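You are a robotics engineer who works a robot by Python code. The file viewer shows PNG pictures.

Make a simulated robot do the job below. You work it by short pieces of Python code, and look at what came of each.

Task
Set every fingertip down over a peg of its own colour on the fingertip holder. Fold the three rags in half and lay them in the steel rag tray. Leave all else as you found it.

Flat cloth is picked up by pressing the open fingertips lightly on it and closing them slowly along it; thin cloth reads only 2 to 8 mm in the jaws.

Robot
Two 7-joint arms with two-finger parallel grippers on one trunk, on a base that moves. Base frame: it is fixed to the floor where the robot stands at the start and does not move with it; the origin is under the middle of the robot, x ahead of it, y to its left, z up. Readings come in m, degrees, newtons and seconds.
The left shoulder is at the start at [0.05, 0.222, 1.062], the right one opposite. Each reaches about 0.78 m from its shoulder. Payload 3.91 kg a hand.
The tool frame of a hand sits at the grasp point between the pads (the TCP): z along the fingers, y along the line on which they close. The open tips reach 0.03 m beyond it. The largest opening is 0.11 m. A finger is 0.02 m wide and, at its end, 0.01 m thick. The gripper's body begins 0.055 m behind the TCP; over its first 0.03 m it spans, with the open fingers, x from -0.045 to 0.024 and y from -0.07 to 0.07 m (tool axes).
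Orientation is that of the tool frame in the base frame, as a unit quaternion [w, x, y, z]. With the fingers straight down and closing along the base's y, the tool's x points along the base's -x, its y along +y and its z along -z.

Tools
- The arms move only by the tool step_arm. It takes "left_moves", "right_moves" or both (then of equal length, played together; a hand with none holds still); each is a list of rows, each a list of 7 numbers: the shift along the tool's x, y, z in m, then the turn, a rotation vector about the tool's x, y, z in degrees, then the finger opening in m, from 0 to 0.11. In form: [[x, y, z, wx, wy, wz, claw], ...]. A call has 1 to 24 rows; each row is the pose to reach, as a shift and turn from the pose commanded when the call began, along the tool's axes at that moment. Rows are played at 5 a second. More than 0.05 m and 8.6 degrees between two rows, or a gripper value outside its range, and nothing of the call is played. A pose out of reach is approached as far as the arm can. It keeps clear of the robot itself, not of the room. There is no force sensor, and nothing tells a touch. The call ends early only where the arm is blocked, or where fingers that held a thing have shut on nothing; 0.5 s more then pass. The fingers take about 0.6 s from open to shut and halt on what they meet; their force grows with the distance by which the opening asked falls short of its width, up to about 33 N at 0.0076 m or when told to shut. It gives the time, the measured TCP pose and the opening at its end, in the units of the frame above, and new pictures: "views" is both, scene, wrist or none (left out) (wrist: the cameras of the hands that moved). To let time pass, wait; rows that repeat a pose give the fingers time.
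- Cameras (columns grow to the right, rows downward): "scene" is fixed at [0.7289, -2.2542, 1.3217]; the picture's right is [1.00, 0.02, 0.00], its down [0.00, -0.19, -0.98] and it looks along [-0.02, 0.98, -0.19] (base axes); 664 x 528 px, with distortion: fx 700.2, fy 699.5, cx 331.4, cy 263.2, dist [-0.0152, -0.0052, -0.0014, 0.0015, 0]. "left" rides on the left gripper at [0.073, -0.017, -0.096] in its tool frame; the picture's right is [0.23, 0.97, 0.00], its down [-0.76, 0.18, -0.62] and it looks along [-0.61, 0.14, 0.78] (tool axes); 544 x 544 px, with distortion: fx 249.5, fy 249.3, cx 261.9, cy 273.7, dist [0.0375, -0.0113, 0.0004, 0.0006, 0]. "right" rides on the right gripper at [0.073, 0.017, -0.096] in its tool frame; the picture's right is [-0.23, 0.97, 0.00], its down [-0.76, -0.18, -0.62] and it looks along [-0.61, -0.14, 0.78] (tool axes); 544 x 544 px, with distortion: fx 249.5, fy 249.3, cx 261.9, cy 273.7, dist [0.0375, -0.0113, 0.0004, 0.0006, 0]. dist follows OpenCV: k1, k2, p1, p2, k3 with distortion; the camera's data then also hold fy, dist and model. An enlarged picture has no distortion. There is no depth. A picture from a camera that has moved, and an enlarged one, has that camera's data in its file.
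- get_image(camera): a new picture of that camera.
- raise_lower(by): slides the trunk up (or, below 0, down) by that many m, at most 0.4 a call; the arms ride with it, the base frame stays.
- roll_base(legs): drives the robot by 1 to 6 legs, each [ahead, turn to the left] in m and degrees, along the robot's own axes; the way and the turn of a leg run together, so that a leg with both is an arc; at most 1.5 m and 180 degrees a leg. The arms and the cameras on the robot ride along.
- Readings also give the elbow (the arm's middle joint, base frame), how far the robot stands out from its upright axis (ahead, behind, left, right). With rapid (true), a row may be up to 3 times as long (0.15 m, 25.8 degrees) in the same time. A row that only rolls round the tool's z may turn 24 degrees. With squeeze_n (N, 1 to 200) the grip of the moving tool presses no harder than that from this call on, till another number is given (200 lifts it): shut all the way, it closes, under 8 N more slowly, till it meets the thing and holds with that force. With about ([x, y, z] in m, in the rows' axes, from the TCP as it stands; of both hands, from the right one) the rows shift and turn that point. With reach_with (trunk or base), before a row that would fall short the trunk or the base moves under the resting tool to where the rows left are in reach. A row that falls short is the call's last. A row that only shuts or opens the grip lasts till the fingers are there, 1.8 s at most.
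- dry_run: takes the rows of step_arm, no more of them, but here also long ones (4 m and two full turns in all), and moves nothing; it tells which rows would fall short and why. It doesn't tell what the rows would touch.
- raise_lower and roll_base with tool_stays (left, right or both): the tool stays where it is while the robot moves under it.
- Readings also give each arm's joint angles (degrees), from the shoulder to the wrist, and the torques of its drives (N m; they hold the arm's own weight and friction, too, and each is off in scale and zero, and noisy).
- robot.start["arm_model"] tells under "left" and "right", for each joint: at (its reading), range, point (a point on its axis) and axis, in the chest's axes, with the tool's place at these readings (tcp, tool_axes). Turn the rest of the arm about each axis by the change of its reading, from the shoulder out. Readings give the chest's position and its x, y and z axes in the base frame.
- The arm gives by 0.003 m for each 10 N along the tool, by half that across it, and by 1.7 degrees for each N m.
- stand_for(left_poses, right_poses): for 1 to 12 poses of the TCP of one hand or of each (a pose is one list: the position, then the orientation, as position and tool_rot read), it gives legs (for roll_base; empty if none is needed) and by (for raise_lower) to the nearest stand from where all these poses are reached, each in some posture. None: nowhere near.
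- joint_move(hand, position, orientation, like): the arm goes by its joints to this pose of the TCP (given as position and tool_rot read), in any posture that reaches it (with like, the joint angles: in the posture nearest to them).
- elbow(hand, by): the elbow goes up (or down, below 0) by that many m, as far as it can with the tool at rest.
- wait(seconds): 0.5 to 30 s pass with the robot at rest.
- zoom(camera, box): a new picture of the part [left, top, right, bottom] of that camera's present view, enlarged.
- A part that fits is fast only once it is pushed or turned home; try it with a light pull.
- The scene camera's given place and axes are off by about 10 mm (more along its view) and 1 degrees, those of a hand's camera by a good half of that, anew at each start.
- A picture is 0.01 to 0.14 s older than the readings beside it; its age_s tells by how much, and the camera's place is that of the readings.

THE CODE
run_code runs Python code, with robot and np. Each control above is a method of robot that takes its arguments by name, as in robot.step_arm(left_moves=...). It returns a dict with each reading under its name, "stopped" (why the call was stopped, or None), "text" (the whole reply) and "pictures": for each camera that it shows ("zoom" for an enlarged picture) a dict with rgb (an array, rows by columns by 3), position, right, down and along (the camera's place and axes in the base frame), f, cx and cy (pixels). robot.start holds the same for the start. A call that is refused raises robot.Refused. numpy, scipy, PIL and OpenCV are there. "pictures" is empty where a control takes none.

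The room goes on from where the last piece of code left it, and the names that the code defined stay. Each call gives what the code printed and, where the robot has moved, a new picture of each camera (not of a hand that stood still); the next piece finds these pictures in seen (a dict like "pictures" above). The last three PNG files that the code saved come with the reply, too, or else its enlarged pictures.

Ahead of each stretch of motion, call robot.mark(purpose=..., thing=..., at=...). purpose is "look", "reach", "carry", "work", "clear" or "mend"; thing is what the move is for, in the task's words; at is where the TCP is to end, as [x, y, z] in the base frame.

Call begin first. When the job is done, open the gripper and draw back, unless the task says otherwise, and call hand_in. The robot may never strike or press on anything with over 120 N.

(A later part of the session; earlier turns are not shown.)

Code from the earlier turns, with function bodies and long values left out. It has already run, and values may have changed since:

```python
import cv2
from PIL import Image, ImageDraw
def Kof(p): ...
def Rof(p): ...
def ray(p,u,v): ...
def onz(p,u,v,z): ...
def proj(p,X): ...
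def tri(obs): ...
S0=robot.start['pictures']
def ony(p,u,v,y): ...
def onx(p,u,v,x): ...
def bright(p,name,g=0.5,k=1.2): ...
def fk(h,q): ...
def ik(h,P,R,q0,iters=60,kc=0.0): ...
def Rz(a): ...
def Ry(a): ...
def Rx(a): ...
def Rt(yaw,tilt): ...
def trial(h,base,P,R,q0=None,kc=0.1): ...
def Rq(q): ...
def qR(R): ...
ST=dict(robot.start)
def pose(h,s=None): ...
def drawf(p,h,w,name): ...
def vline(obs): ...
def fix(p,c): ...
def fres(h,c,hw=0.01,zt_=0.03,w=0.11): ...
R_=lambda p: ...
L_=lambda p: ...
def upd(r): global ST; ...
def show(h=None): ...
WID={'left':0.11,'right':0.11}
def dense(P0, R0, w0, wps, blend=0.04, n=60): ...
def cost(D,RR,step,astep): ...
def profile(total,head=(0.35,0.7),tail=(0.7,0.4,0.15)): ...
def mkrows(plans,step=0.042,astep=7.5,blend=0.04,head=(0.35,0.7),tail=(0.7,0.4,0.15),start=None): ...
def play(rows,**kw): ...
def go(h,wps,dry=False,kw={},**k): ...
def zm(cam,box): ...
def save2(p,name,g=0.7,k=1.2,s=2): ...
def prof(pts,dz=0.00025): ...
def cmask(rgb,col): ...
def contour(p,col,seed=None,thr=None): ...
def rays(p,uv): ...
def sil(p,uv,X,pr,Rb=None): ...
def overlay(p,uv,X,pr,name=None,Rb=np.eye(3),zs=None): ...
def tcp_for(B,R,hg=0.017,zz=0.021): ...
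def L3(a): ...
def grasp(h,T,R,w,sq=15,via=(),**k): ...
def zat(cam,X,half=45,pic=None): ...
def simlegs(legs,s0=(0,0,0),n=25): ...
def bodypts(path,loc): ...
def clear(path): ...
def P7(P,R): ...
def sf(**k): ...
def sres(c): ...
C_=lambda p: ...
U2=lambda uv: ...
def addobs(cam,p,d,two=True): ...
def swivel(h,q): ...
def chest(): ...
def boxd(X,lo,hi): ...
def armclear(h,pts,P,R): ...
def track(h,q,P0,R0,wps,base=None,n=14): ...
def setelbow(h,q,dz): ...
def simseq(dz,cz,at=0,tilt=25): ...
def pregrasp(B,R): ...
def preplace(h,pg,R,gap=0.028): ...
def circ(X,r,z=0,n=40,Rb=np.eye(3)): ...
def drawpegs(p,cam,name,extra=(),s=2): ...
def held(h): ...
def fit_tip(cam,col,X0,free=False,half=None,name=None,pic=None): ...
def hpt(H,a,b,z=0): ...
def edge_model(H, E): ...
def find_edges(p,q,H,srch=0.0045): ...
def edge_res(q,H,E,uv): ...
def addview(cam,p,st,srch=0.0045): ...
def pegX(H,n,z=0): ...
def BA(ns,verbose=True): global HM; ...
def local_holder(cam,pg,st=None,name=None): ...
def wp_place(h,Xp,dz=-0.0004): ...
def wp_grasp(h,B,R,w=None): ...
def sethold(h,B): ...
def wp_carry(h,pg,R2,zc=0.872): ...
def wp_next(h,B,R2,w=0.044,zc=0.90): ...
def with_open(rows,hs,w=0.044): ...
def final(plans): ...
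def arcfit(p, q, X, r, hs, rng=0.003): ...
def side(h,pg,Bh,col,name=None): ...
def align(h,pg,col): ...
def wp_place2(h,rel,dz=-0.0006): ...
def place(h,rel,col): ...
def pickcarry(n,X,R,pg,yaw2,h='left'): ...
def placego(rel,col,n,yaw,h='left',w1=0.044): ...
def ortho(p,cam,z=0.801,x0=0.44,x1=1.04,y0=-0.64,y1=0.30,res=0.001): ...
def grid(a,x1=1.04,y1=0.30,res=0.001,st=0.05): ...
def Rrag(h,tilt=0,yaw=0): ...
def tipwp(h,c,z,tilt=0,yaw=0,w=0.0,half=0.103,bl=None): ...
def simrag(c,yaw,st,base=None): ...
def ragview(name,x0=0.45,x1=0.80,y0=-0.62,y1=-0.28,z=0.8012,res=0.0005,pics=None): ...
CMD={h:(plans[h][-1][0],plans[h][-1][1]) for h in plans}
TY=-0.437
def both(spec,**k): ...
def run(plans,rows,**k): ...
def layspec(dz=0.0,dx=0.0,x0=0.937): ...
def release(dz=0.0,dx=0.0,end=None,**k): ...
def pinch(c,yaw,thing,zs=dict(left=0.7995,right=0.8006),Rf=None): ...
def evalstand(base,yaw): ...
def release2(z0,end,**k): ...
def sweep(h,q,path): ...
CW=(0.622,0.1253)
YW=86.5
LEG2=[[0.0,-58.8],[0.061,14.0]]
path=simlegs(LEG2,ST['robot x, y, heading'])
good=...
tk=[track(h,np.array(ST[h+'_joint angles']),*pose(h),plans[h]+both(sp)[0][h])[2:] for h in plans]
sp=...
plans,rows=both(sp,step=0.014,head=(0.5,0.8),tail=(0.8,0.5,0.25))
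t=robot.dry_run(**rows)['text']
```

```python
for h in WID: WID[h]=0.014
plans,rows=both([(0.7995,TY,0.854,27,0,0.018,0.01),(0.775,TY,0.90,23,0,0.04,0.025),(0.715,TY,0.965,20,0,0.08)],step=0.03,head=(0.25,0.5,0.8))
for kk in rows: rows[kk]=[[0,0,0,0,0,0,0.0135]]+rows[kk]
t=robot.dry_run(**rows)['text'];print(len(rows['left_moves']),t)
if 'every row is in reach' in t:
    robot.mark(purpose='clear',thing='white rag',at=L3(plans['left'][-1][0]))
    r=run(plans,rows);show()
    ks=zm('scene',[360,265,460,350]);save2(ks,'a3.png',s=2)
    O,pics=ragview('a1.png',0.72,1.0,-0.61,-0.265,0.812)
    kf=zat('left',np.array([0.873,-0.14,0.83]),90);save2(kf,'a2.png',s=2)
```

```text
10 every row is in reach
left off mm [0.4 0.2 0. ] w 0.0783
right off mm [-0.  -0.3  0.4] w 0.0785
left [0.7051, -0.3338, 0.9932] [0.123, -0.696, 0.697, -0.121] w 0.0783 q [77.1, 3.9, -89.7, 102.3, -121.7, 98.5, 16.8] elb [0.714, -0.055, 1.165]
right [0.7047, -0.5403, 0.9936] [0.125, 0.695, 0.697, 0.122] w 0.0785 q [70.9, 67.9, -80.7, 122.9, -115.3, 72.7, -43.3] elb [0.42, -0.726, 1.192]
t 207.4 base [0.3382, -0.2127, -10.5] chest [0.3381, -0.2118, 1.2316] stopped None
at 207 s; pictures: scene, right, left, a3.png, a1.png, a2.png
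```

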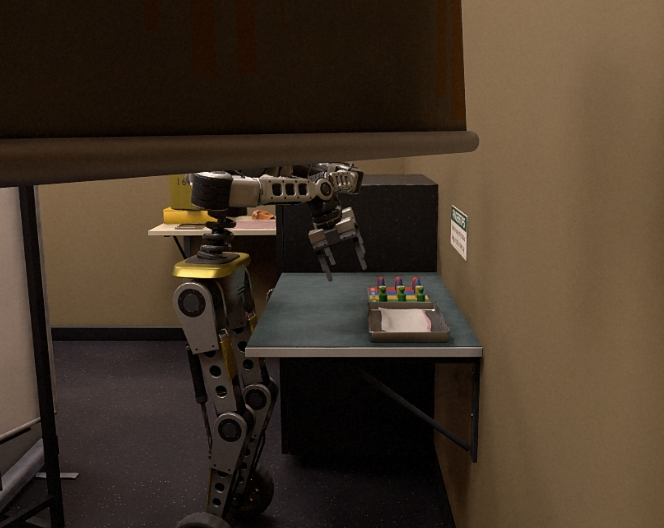

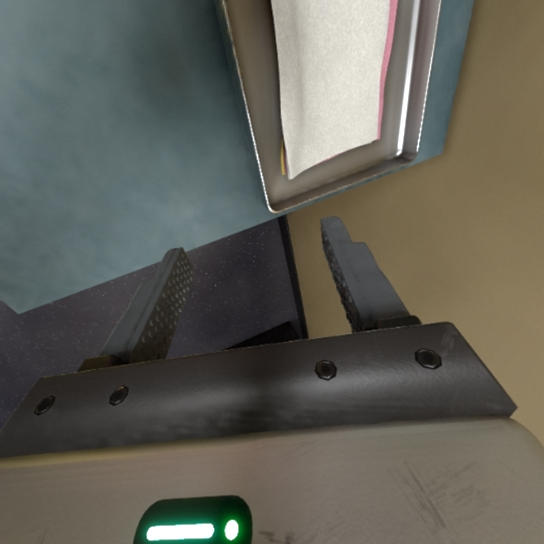

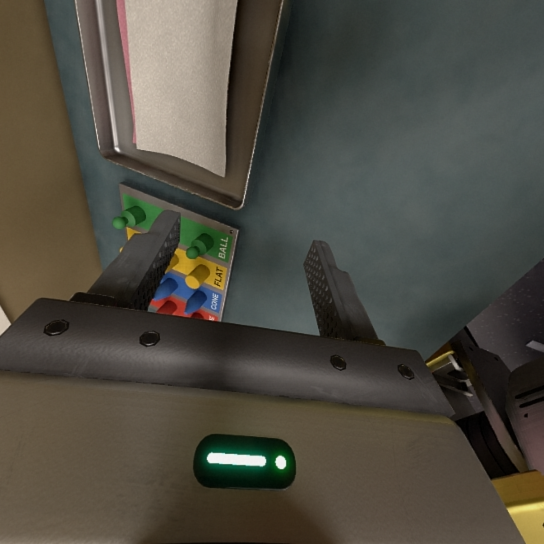

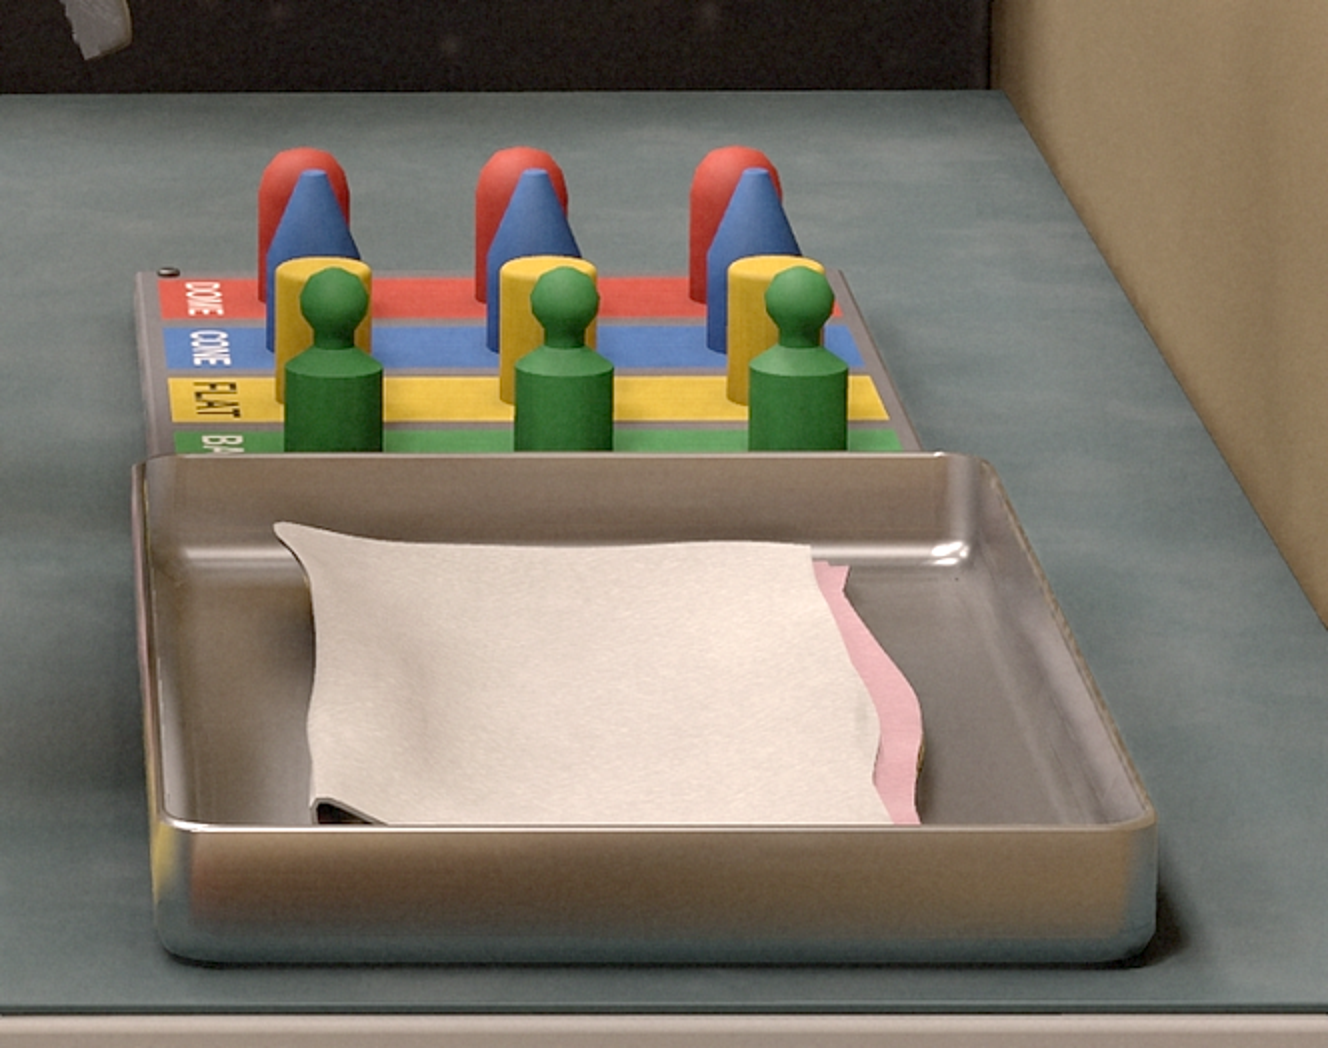

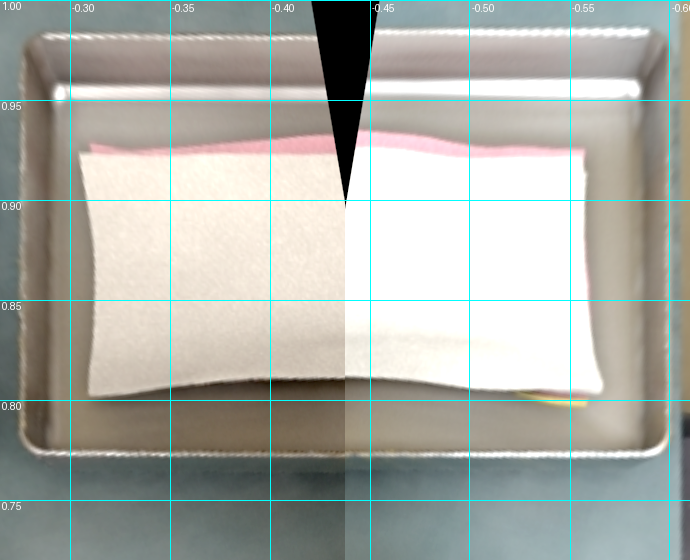

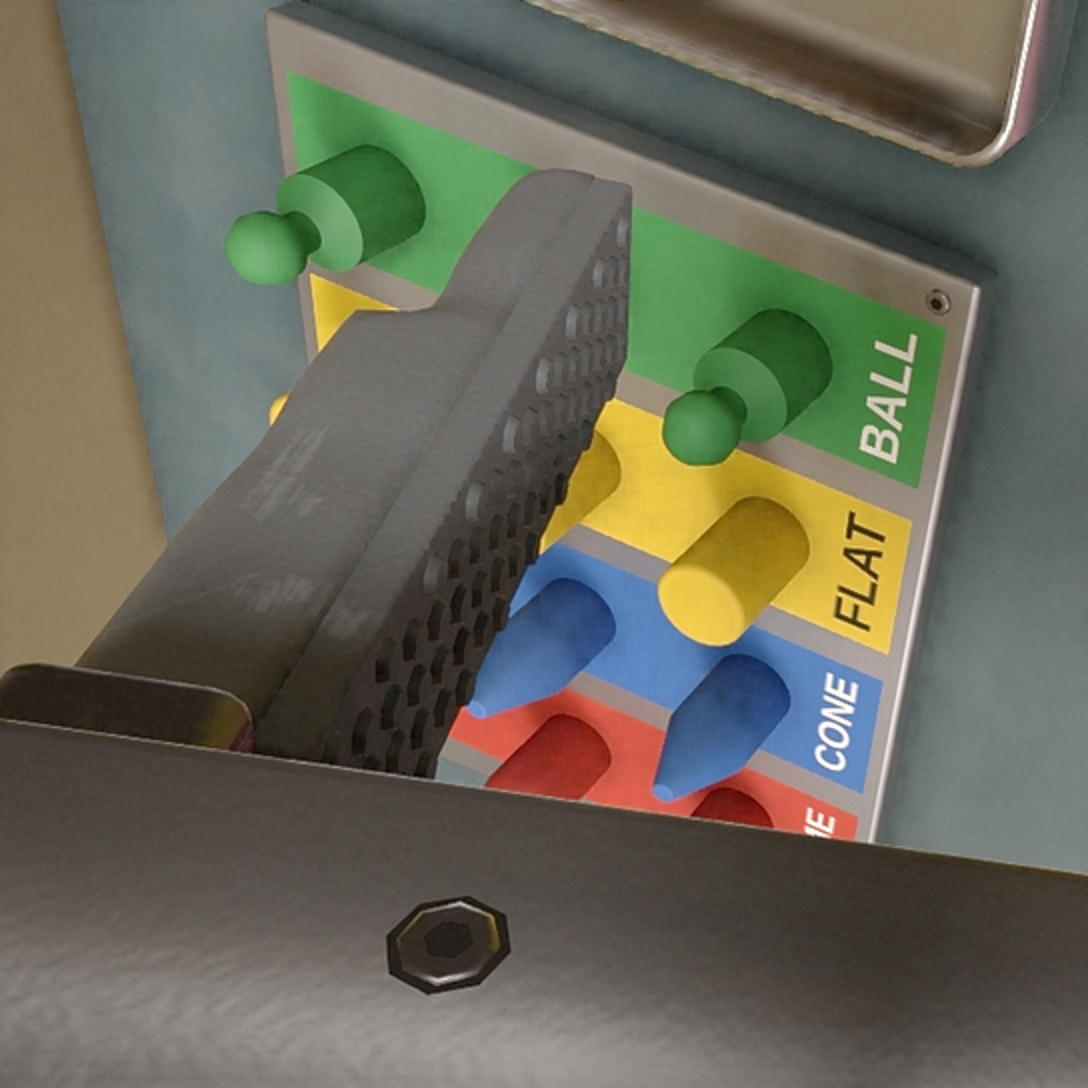

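```python
print('white fold, right end',tri([(C_(ks),*U2((320,799))),(R_(pics['right']),290,180)]))
print('white fold, left end',tri([(C_(ks),*U2((277,524))),(L_(pics['left']),225,177)]))
print('white far corner',tri([(C_(ks),*U2((810,546))),(L_(pics['left']),136,149)]))
now=robot.get_image(camera='scene')['pictures']['scene']['rgb'].astype(float);was=S0['scene']['rgb'].astype(float)
now*=was[:120].mean()/now[:120].mean()
d=cv2.GaussianBlur(np.abs(now-was).mean(2),(0,0),1.0)
Image.fromarray(np.hstack([np.clip(now,0,255),np.repeat(np.clip(d*6,0,255)[...,None],3,2)]).astype('uint8')).save('a1.png')
```

```text
white fold, right end (array([ 0.8006, -0.5618,  0.8263]), [0.000568629018803466, 0.0005686290188034042])
white fold, left end (array([ 0.7998, -0.3117,  0.8189]), [0.0015906696162701203, 0.0015906696162701472])
white far corner (array([ 0.9252, -0.303 ,  0.8111]), [0.0003221589614785661, 0.00032215896147876283])
at 207 s; pictures: a1.png
```

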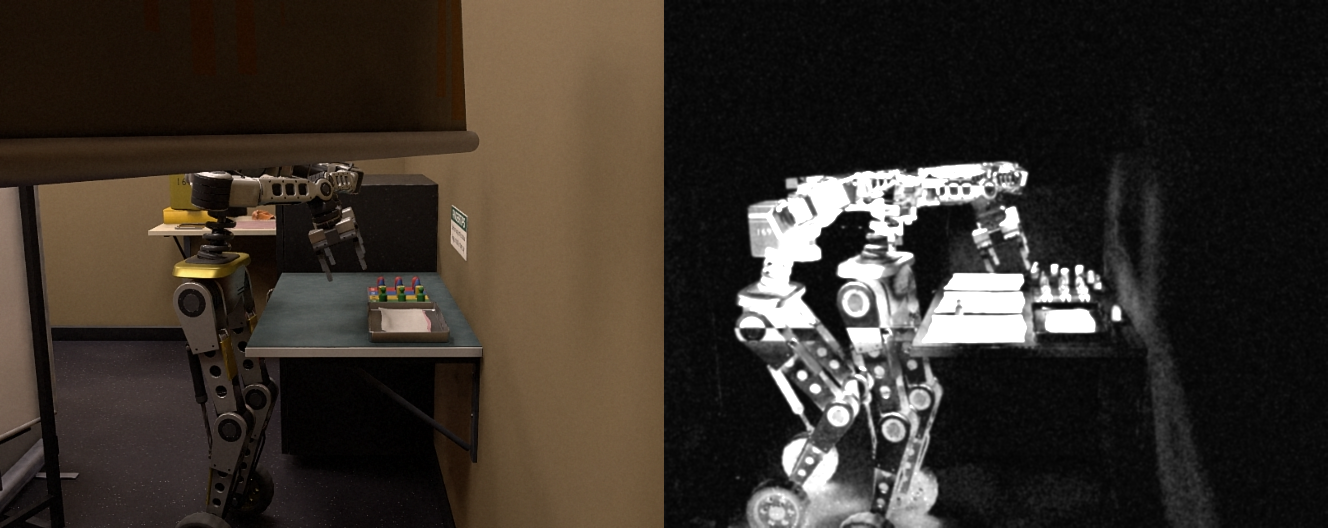

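Request:
hand_in()

```text
Handed in.
```

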